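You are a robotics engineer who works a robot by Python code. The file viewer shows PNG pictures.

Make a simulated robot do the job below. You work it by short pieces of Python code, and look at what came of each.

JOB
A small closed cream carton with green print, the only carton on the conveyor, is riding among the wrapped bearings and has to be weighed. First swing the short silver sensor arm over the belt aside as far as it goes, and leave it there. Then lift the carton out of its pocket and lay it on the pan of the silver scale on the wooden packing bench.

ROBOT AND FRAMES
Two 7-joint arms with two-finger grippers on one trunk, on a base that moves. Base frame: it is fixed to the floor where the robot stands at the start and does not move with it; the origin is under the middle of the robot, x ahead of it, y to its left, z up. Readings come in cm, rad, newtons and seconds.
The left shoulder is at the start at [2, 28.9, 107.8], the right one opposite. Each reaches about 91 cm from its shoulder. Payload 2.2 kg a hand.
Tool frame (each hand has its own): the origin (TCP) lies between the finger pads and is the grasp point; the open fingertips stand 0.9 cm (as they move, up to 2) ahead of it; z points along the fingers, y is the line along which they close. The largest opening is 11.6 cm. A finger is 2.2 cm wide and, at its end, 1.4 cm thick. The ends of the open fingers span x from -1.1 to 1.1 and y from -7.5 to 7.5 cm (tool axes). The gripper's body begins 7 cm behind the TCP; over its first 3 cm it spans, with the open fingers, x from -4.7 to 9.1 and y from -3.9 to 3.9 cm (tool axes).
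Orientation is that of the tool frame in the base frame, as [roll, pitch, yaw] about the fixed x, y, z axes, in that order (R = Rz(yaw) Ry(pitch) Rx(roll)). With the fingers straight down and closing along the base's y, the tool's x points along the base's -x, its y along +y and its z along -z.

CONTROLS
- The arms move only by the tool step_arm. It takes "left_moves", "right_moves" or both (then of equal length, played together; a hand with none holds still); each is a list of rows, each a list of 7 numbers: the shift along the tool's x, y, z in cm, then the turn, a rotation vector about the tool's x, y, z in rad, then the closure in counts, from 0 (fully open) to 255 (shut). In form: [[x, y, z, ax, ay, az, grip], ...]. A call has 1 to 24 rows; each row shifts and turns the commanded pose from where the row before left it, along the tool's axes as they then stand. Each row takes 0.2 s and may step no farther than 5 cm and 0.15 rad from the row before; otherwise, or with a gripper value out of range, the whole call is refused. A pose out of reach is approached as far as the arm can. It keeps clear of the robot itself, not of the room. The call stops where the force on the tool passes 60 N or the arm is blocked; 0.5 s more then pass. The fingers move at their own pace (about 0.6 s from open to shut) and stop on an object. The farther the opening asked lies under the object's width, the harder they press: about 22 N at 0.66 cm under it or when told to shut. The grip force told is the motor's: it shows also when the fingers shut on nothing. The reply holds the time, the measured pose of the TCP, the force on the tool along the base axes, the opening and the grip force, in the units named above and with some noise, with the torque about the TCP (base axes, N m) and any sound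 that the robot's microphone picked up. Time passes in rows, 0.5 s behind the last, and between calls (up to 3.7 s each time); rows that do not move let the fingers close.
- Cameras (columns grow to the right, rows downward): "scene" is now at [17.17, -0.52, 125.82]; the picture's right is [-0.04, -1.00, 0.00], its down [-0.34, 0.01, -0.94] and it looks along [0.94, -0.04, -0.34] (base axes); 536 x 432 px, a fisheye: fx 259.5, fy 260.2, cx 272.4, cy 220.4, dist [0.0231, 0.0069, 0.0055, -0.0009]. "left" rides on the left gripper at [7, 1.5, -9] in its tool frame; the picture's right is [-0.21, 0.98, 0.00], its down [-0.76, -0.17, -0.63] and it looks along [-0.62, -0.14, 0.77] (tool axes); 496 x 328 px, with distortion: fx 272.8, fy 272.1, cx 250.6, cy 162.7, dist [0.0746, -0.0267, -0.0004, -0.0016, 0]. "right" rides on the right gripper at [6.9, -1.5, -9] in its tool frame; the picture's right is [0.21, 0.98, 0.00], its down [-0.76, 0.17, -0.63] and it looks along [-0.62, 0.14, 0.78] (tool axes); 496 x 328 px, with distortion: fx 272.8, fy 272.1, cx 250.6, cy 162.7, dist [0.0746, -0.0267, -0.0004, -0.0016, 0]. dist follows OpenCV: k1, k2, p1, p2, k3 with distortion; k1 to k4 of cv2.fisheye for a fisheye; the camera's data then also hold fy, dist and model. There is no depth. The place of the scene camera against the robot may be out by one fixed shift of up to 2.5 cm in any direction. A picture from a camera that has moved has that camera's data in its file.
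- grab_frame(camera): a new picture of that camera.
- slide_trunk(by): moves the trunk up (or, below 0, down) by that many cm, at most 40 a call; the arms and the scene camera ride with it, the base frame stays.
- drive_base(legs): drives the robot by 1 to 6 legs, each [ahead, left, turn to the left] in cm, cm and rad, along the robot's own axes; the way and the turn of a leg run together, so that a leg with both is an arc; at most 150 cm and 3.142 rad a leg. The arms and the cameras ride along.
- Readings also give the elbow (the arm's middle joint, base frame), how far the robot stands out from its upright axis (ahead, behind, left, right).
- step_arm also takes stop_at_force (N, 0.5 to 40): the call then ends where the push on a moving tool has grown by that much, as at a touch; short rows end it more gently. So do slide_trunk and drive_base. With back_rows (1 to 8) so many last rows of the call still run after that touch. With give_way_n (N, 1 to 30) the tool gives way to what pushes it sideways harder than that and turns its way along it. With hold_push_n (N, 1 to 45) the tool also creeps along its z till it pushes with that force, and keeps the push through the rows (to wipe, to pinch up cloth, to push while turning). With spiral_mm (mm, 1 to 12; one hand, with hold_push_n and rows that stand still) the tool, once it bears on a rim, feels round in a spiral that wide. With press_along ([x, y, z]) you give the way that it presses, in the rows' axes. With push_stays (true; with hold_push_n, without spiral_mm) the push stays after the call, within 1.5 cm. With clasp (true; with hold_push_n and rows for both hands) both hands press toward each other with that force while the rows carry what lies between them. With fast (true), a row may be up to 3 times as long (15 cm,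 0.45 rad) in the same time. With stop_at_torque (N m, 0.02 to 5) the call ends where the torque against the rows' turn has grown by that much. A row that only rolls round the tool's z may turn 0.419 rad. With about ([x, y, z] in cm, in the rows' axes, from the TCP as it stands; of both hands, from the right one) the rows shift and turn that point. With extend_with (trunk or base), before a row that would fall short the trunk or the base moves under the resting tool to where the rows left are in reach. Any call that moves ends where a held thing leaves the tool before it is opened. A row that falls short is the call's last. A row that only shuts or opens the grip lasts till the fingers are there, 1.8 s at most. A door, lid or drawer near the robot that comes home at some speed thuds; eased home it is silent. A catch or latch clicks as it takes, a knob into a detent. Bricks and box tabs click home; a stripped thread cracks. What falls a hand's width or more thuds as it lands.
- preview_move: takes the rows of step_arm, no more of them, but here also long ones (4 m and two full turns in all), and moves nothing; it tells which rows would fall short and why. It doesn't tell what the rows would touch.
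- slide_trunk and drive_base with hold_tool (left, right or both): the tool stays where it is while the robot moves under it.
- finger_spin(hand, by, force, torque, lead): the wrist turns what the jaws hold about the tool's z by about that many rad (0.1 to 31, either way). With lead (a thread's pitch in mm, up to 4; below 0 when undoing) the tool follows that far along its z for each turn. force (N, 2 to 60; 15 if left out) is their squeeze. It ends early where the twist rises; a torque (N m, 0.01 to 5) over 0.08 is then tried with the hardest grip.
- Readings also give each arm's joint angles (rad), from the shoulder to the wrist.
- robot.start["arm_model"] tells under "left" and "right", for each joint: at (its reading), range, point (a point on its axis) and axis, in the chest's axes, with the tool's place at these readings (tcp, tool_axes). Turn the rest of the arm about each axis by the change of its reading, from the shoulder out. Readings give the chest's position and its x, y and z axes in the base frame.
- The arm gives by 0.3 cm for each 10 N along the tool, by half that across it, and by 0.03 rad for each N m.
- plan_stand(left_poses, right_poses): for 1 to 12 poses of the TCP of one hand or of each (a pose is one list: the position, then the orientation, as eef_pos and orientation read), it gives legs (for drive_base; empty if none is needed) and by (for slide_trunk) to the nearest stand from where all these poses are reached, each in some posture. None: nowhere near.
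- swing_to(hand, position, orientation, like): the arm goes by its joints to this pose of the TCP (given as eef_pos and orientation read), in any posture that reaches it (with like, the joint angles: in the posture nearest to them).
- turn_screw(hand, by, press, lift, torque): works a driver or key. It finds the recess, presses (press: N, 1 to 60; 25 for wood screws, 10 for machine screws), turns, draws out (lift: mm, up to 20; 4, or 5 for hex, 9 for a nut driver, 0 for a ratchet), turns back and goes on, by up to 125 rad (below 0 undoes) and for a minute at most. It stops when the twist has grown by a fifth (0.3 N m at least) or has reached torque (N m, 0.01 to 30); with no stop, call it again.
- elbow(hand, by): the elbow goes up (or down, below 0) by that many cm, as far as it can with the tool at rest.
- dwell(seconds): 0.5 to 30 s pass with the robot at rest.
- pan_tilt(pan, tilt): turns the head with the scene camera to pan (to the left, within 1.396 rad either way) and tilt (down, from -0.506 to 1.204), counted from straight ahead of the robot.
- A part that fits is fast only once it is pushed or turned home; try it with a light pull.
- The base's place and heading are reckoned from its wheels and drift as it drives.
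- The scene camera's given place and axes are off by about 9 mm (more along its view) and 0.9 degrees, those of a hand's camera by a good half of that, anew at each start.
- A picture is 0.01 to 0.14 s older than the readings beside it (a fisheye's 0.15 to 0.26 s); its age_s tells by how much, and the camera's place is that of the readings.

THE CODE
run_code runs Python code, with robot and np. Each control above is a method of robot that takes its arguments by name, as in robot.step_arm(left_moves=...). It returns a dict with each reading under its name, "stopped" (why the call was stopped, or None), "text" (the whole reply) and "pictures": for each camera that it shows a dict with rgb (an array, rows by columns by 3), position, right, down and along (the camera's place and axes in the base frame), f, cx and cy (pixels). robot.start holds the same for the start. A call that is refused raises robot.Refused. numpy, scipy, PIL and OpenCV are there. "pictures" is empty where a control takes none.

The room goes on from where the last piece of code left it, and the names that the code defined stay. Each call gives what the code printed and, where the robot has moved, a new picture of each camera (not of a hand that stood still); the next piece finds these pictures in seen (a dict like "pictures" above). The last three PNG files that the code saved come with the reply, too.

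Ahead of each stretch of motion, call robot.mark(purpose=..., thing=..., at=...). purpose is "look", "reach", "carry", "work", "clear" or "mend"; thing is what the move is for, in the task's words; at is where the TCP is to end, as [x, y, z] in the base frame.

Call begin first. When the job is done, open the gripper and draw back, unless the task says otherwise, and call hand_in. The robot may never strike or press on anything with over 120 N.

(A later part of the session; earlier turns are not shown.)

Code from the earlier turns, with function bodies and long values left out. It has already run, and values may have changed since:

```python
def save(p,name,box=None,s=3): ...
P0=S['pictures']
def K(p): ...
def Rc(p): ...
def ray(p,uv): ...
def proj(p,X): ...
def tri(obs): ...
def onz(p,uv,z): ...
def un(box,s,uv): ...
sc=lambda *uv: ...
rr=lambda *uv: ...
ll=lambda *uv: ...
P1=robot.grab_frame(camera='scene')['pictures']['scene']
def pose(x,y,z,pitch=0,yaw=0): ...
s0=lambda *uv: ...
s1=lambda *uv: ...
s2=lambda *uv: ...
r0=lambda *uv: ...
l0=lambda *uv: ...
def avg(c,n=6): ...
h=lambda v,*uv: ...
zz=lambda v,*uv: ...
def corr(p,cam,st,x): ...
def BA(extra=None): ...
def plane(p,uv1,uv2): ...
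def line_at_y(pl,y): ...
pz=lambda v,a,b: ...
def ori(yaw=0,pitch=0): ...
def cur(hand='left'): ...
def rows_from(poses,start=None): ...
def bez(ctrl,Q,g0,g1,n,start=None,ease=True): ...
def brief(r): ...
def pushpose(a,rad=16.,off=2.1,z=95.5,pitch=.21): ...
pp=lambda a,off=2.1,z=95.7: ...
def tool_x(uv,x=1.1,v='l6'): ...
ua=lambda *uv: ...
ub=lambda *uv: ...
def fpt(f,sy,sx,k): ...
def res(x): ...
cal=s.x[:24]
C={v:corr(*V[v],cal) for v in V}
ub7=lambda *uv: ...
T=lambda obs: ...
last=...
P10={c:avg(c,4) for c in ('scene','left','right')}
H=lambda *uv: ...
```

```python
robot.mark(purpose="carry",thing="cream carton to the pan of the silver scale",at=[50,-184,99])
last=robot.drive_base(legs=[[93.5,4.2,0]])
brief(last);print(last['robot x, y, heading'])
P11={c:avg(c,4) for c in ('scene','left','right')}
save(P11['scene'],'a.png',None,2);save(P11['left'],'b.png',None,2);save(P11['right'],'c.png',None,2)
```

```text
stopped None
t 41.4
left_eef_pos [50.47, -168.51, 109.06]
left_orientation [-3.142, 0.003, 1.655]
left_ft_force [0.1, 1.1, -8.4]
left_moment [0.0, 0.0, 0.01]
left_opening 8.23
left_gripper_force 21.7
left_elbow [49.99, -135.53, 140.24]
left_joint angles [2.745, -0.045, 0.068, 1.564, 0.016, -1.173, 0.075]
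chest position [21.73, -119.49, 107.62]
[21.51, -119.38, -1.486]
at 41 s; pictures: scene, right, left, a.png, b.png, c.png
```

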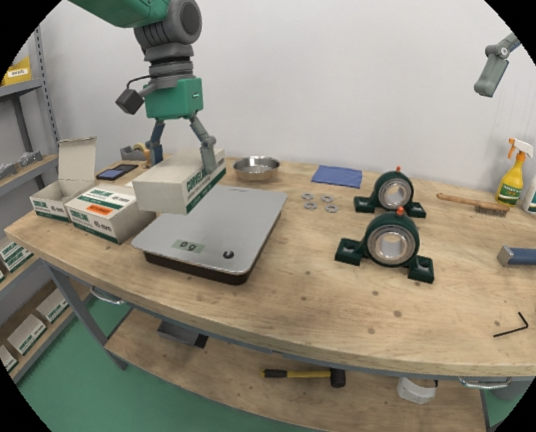

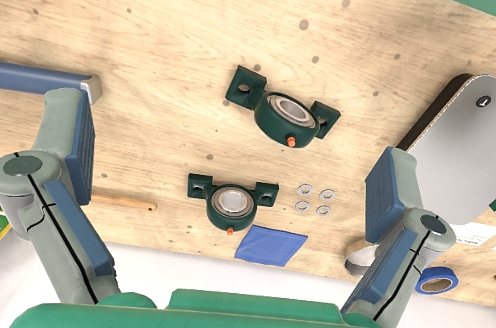

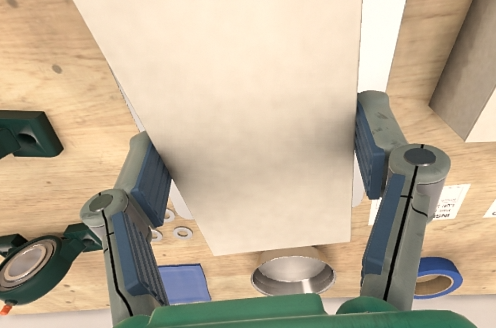

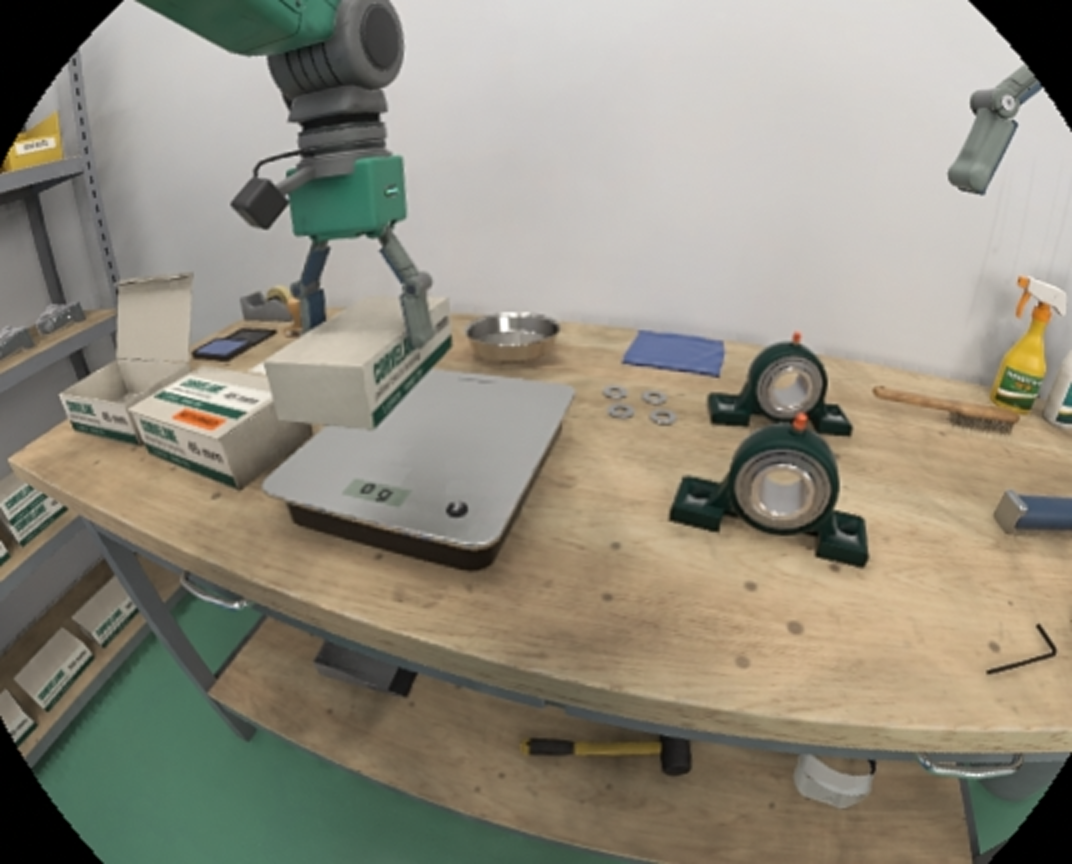

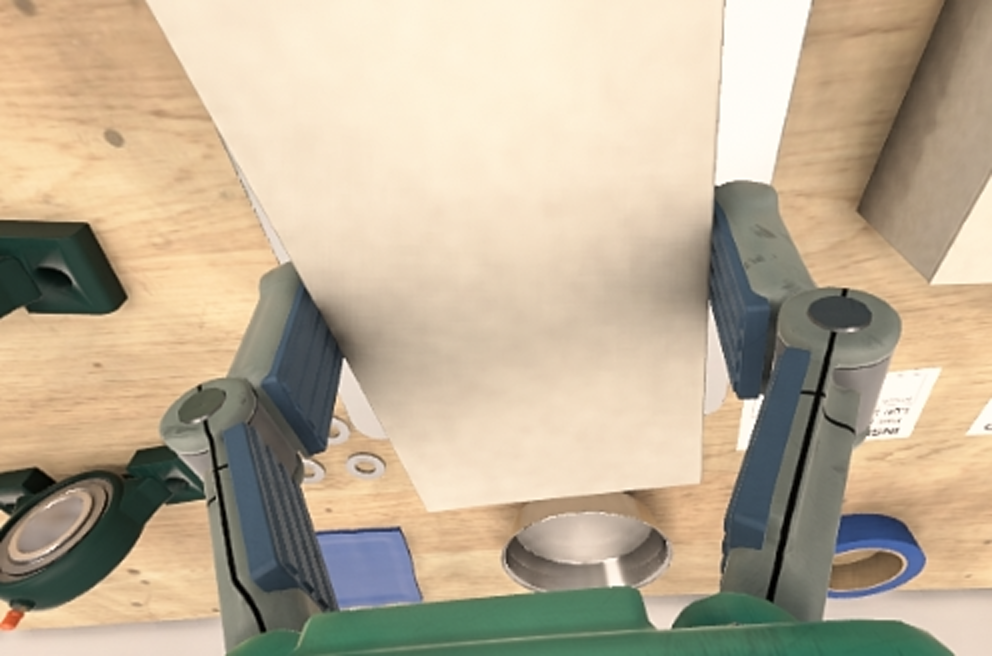

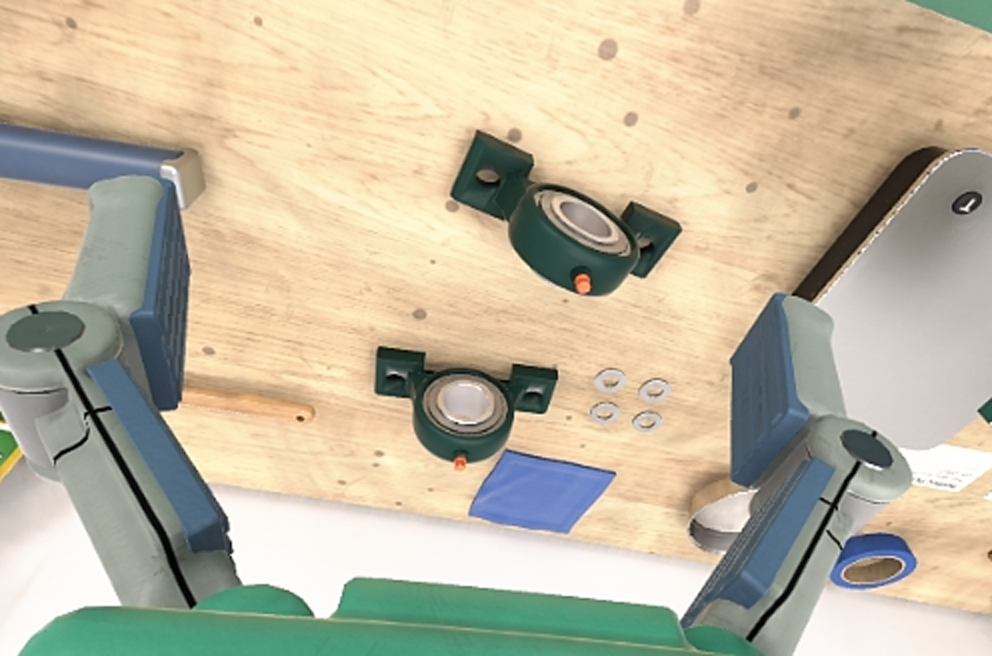

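```python
P11['scene']['hd']=last['robot x, y, heading'][2]
for k,c in (('s11','scene'),('l11','left'),('r11','right')): C[k]=corr(P11[c],c,1,cal)
key=T([h('s11',457,508),h('r11',967,204)]);print('key',key)
print('washer',T([h('s11',614,392),h('r11',647,421),h('l11',365,465)]))
print('knot',T([h('s11',615,545),h('r11',752,187),h('l11',113,138)]))
print('nipple',T([h('s11',801,418),h('r11',583,285),h('l11',9,622)]))
for z in (key[0][2]-.3,key[0][2]-1):
    print(z,'scene',[onz(C['s11'],H(*uv),z).tolist()[:2] for uv in [(256,490),(493,553),(577,385),(440,369),(376,492),(388,484)]])
    print('left',[onz(C['l11'],H(*uv),z).tolist()[:2] for uv in [(812,0),(773,180),(722,413),(362,442),(240,175)]])
print('carton ends',T([h('s11',453,298),h('l11',428,511)]))
p,R=cur();Q=ori(-1.57,0)
print(robot.preview_move(left_moves=rows_from([([49.5,-183,102],Q,110),([49.5,-183,98],Q,110)]))['text'])
save(P11['scene'],'a.png',(120,170,300,295),6)
```

```text
key (array([  40.46, -164.8 ,   96.64]), [[-0.9, -1.6], [-1.5, -1.5]])
washer (array([  34.21, -199.  ,   90.56]), [[-3.3, 0.8], [-2.0, 0.2], [-3.2, 1.6]])
knot (array([  29.21, -170.09,   90.29]), [[-4.7, 0.9], [-3.0, 0.3], [-5.6, 1.8]])
nipple (array([  17.19, -182.77,  101.35]), [[-20.9, -14.3], [-8.5, 35.3], [-53.4, -69.3]])
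96.34 scene [[58.77, -161.38], [35.9, -160.94], [36.22, -188.62], [53.35, -188.71], [47.72, -164.69], [47.3, -165.98]]
left [[61.37, -166.33], [61.42, -172.96], [61.34, -188.1], [38.75, -188.51], [38.82, -170.11]]
95.64 scene [[59.7, -162.06], [36.19, -161.6], [36.52, -190.05], [54.13, -190.14], [48.34, -165.46], [47.9, -166.79]]
left [[61.68, -166.49], [61.74, -173.33], [61.65, -188.94], [38.36, -189.36], [38.42, -170.39]]
carton ends (array([  46.3 , -178.99,  108.05]), [[-1.1, 2.3], [-2.2, 6.6]])
every row is in reach
at 41 s; pictures: scene, a.png
```

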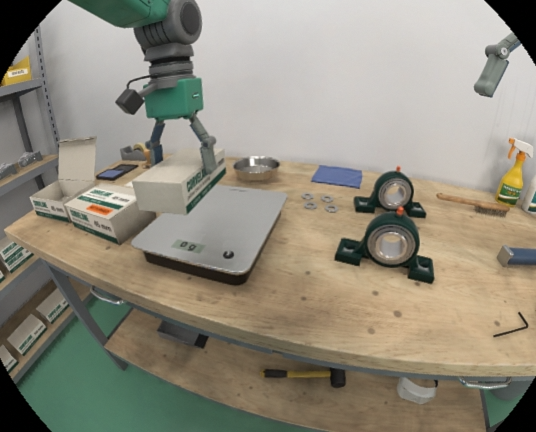

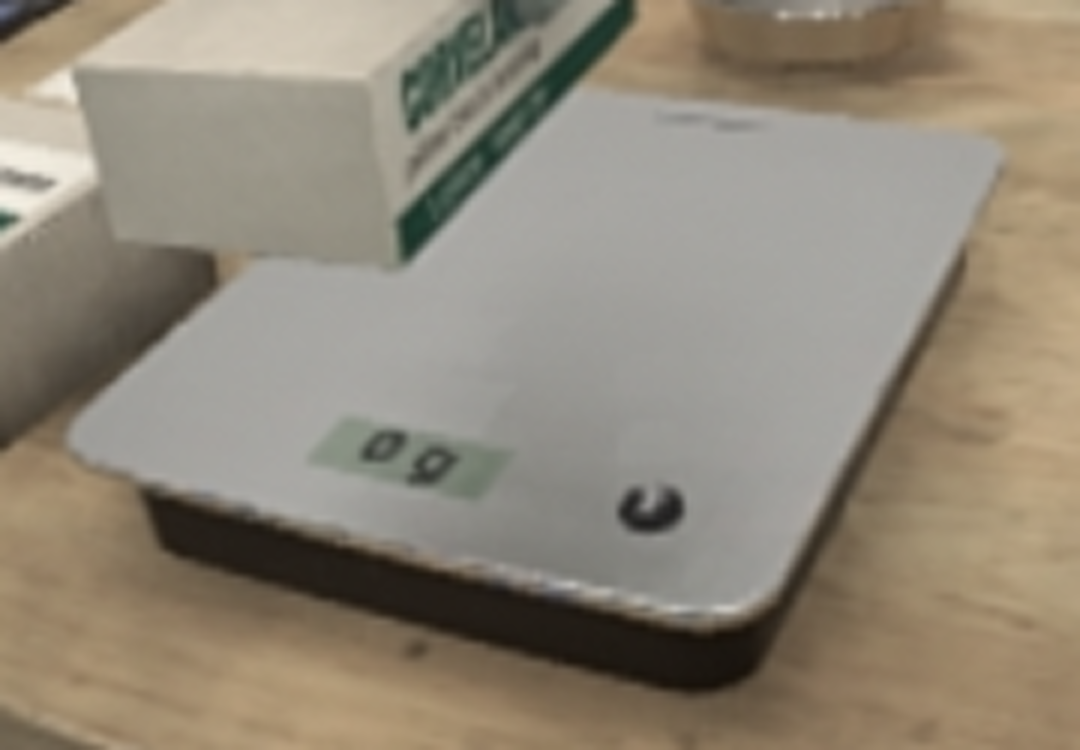

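```python
robot.mark(purpose="carry",thing="cream carton to the pan of the silver scale",at=[50,-177,100.7])
last=robot.step_arm(left_moves=rows_from(bez([[50,-177,107.5],[50,-177,103.0]],ori(-1.572,0.005),110,110,7)))
brief(last)
if not last['stopped'] and last['left_ft_force'][2]<-6:
    last=robot.step_arm(left_moves=[[0,0,.3,0,0,0,110]]*3+[[0,0,.18,0,0,0,110]]*21,stop_at_force=5)
    print(last['text'])
P12={c:avg(c,3) for c in ('scene','left')}
save(P12['scene'],'a.png',(120,130,300,295),6)
```

```text
stopped None
t 43.3
left_eef_pos [49.77, -176.97, 102.97]
left_orientation [-3.141, 0.006, 1.57]
left_ft_force [0.4, -0.3, -7.7]
left_moment [-0.01, 0.0, -0.06]
left_opening 8.23
left_gripper_force 21.8
left_elbow [50.39, -144.01, 133.97]
left_joint angles [2.464, -0.058, 0.082, 1.281, -0.009, -1.169, 0.019]
chest position [21.62, -119.56, 107.65]
t: 47.3
left_eef_pos: [49.99, -177.01, 99.96]
left_orientation: [3.141, 0.006, 1.572]
left_ft_force: [0.0, -1.0, -5.0]
left_moment: [0.08, 0.03, 0.01]
left_opening: 8.23
left_gripper_force: 21.3
left_joint angles: [2.428, -0.058, 0.079, 1.314, -0.012, -1.1, 0.017]
left_elbow: [50.19, -144.89, 133.36]
right_eef_pos: [5.83, -163.9, 122.75]
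right_orientation: [3.14, 0.0, 1.653]
right_ft_force: [-0.1, -1.1, -0.4]
right_moment: [-0.01, 0.0, -0.05]
right_opening: 11.44
right_gripper_force: 0.0
right_joint angles: [2.965, 0.106, 0.393, 1.513, -0.166, -1.503, 0.384]
right_elbow: [-8.8, -132.82, 142.97]
left joints allow a turn about the tool's z of: [3.491, -1.571]
trunk travel left (down, up): [-22.1, 26.9]
robot x, y, heading: [21.51, -119.34, -1.486]
stands out: [64.9, 31.1, 34.9, 38.3]
chest position: [21.59, -119.53, 107.65]
chest axes: [[0.0846, -0.9964, -0.0046], [0.9964, 0.0846, -0.0002], [0.0006, -0.0045, 1.0]]
head pan, tilt: [0.199, 0.55]
stopped in row 18 (left hand): the force on the tool changed by as much as was asked; the commanded pose now lies on the row's line, as far along as the tool got
at 47 s; pictures: scene, left, a.png
```

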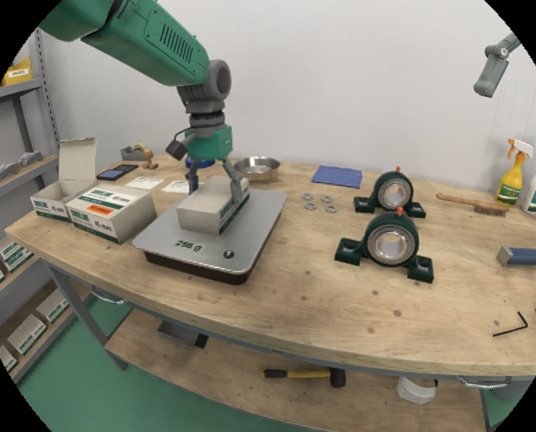

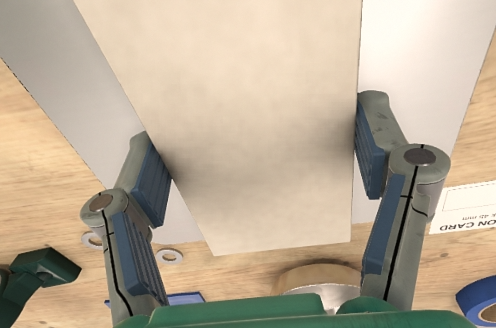

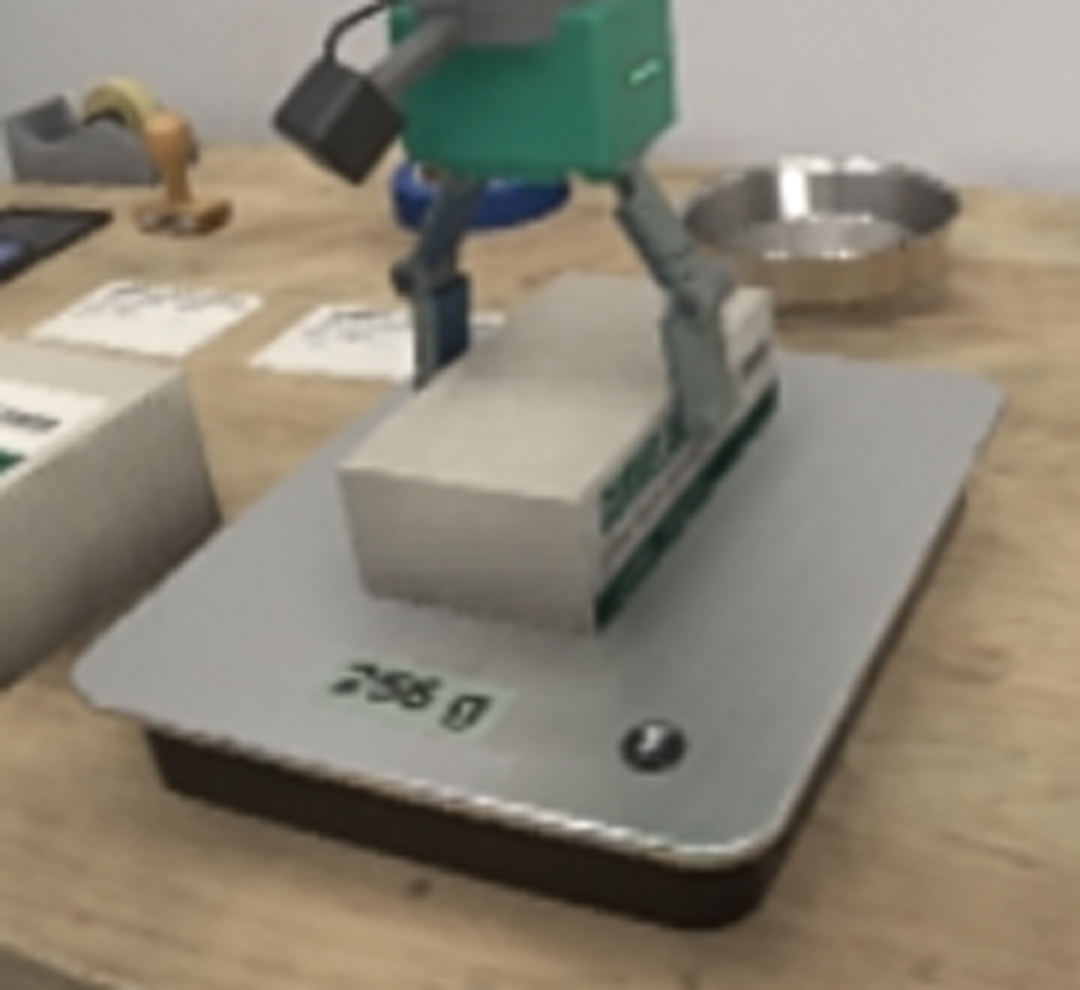

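```python
robot.mark(purpose="clear",thing="cream carton with green print",at=[50,-164,118])
last=robot.step_arm(left_moves=[[0,0,.1,0,0,0,110],[0,0,.08,0,0,0,110],[0,0,0,0,0,0,0]])
brief(last)
if last['left_opening']>10.5:
    last=robot.step_arm(left_moves=rows_from(bez([[50,-177,112],[50,-164,118]],cur()[1],0,0,9)))
    print(last['text'])
P13={c:avg(c,4) for c in ('scene','left')}
save(P13['scene'],'a.png',(120,150,300,295),6);save(P13['left'],'b.png',None,2)
```

```text
stopped None
t 48.5
left_eef_pos [49.89, -176.99, 99.84]
left_orientation [3.141, 0.006, 1.572]
left_ft_force [0.9, -0.3, 0.2]
left_moment [0.01, -0.02, 0.01]
left_opening 11.42
left_gripper_force 0.2
left_elbow [50.21, -144.97, 133.15]
left_joint angles [2.426, -0.058, 0.079, 1.316, -0.01, -1.096, 0.017]
chest position [21.54, -119.58, 107.72]
t: 50.7
left_eef_pos: [50.09, -163.95, 117.94]
left_orientation: [3.139, 0.011, 1.571]
left_ft_force: [0.6, 0.0, 0.8]
left_moment: [0.01, 0.01, 0.01]
left_opening: 11.42
left_gripper_force: 0.1
left_joint angles: [2.915, -0.019, 0.094, 1.543, -0.005, -1.36, 0.014]
left_elbow: [50.23, -130.01, 142.23]
right_eef_pos: [5.8, -163.8, 122.89]
right_orientation: [3.14, 0.0, 1.653]
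right_ft_force: [0.8, 0.2, 0.2]
right_moment: [-0.02, 0.0, -0.02]
right_opening: 11.44
right_gripper_force: 0.1
right_joint angles: [2.962, 0.105, 0.391, 1.51, -0.166, -1.503, 0.382]
right_elbow: [-8.96, -133.16, 142.98]
left joints allow a turn about the tool's z of: [3.665, -1.571]
trunk travel left (down, up): [-22.1, 26.9]
robot x, y, heading: [21.51, -119.35, -1.488]
stands out: [51.9, 31.1, 34.7, 38.3]
chest position: [21.65, -119.49, 107.63]
chest axes: [[0.0845, -0.9964, -0.0028], [0.9964, 0.0845, 0.0], [0.0003, -0.0028, 1.0]]
head pan, tilt: [0.199, 0.55]
at 51 s; pictures: scene, left, a.png, b.png
```

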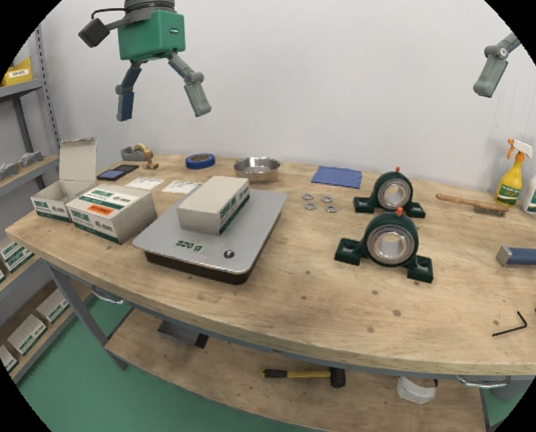

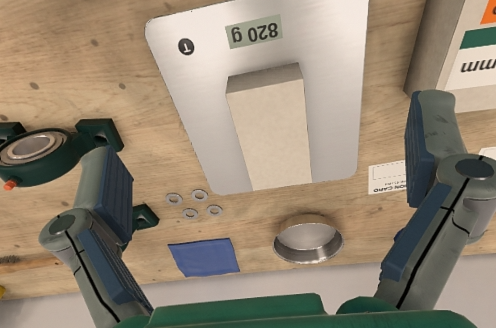

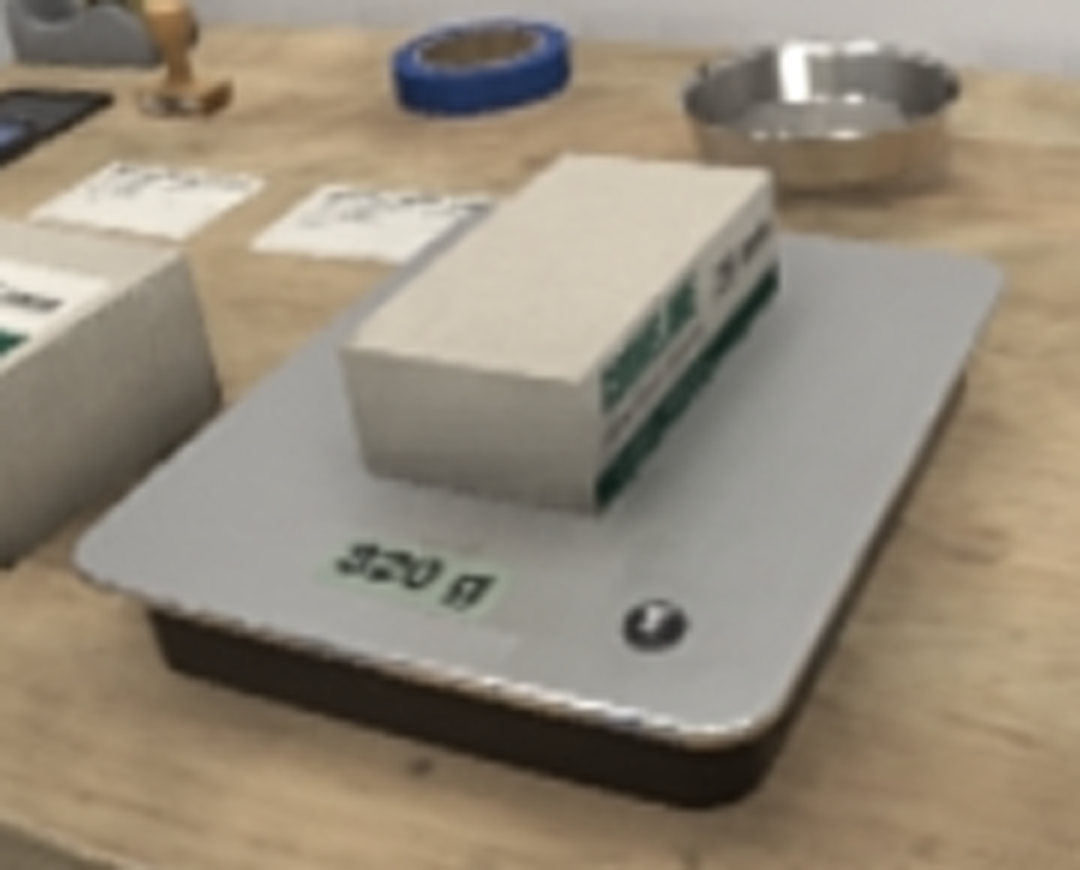

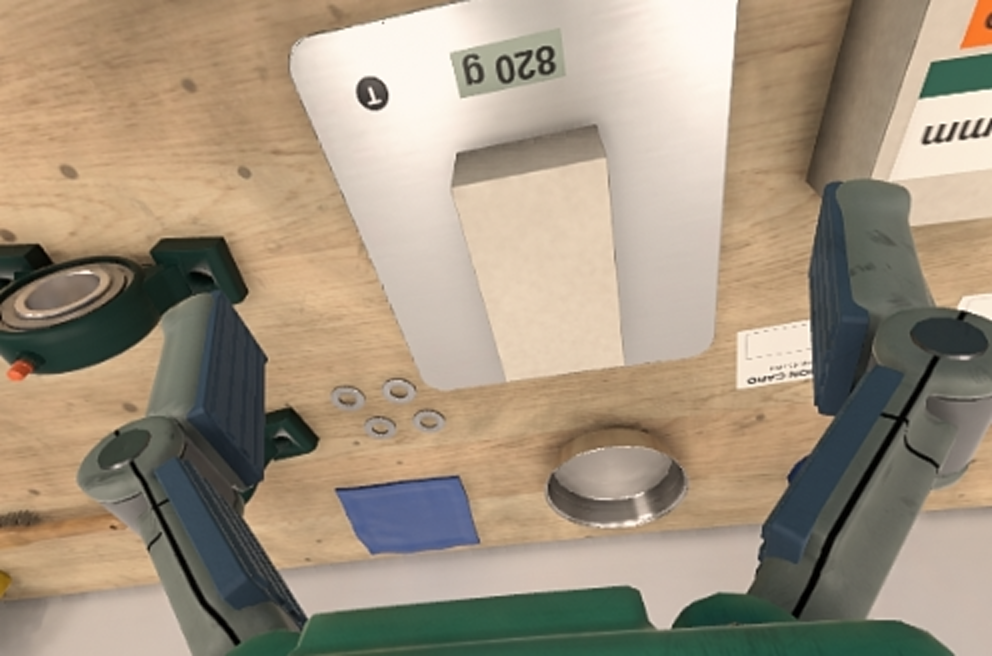

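Request:
hand_in()

```text
Handed in.
```

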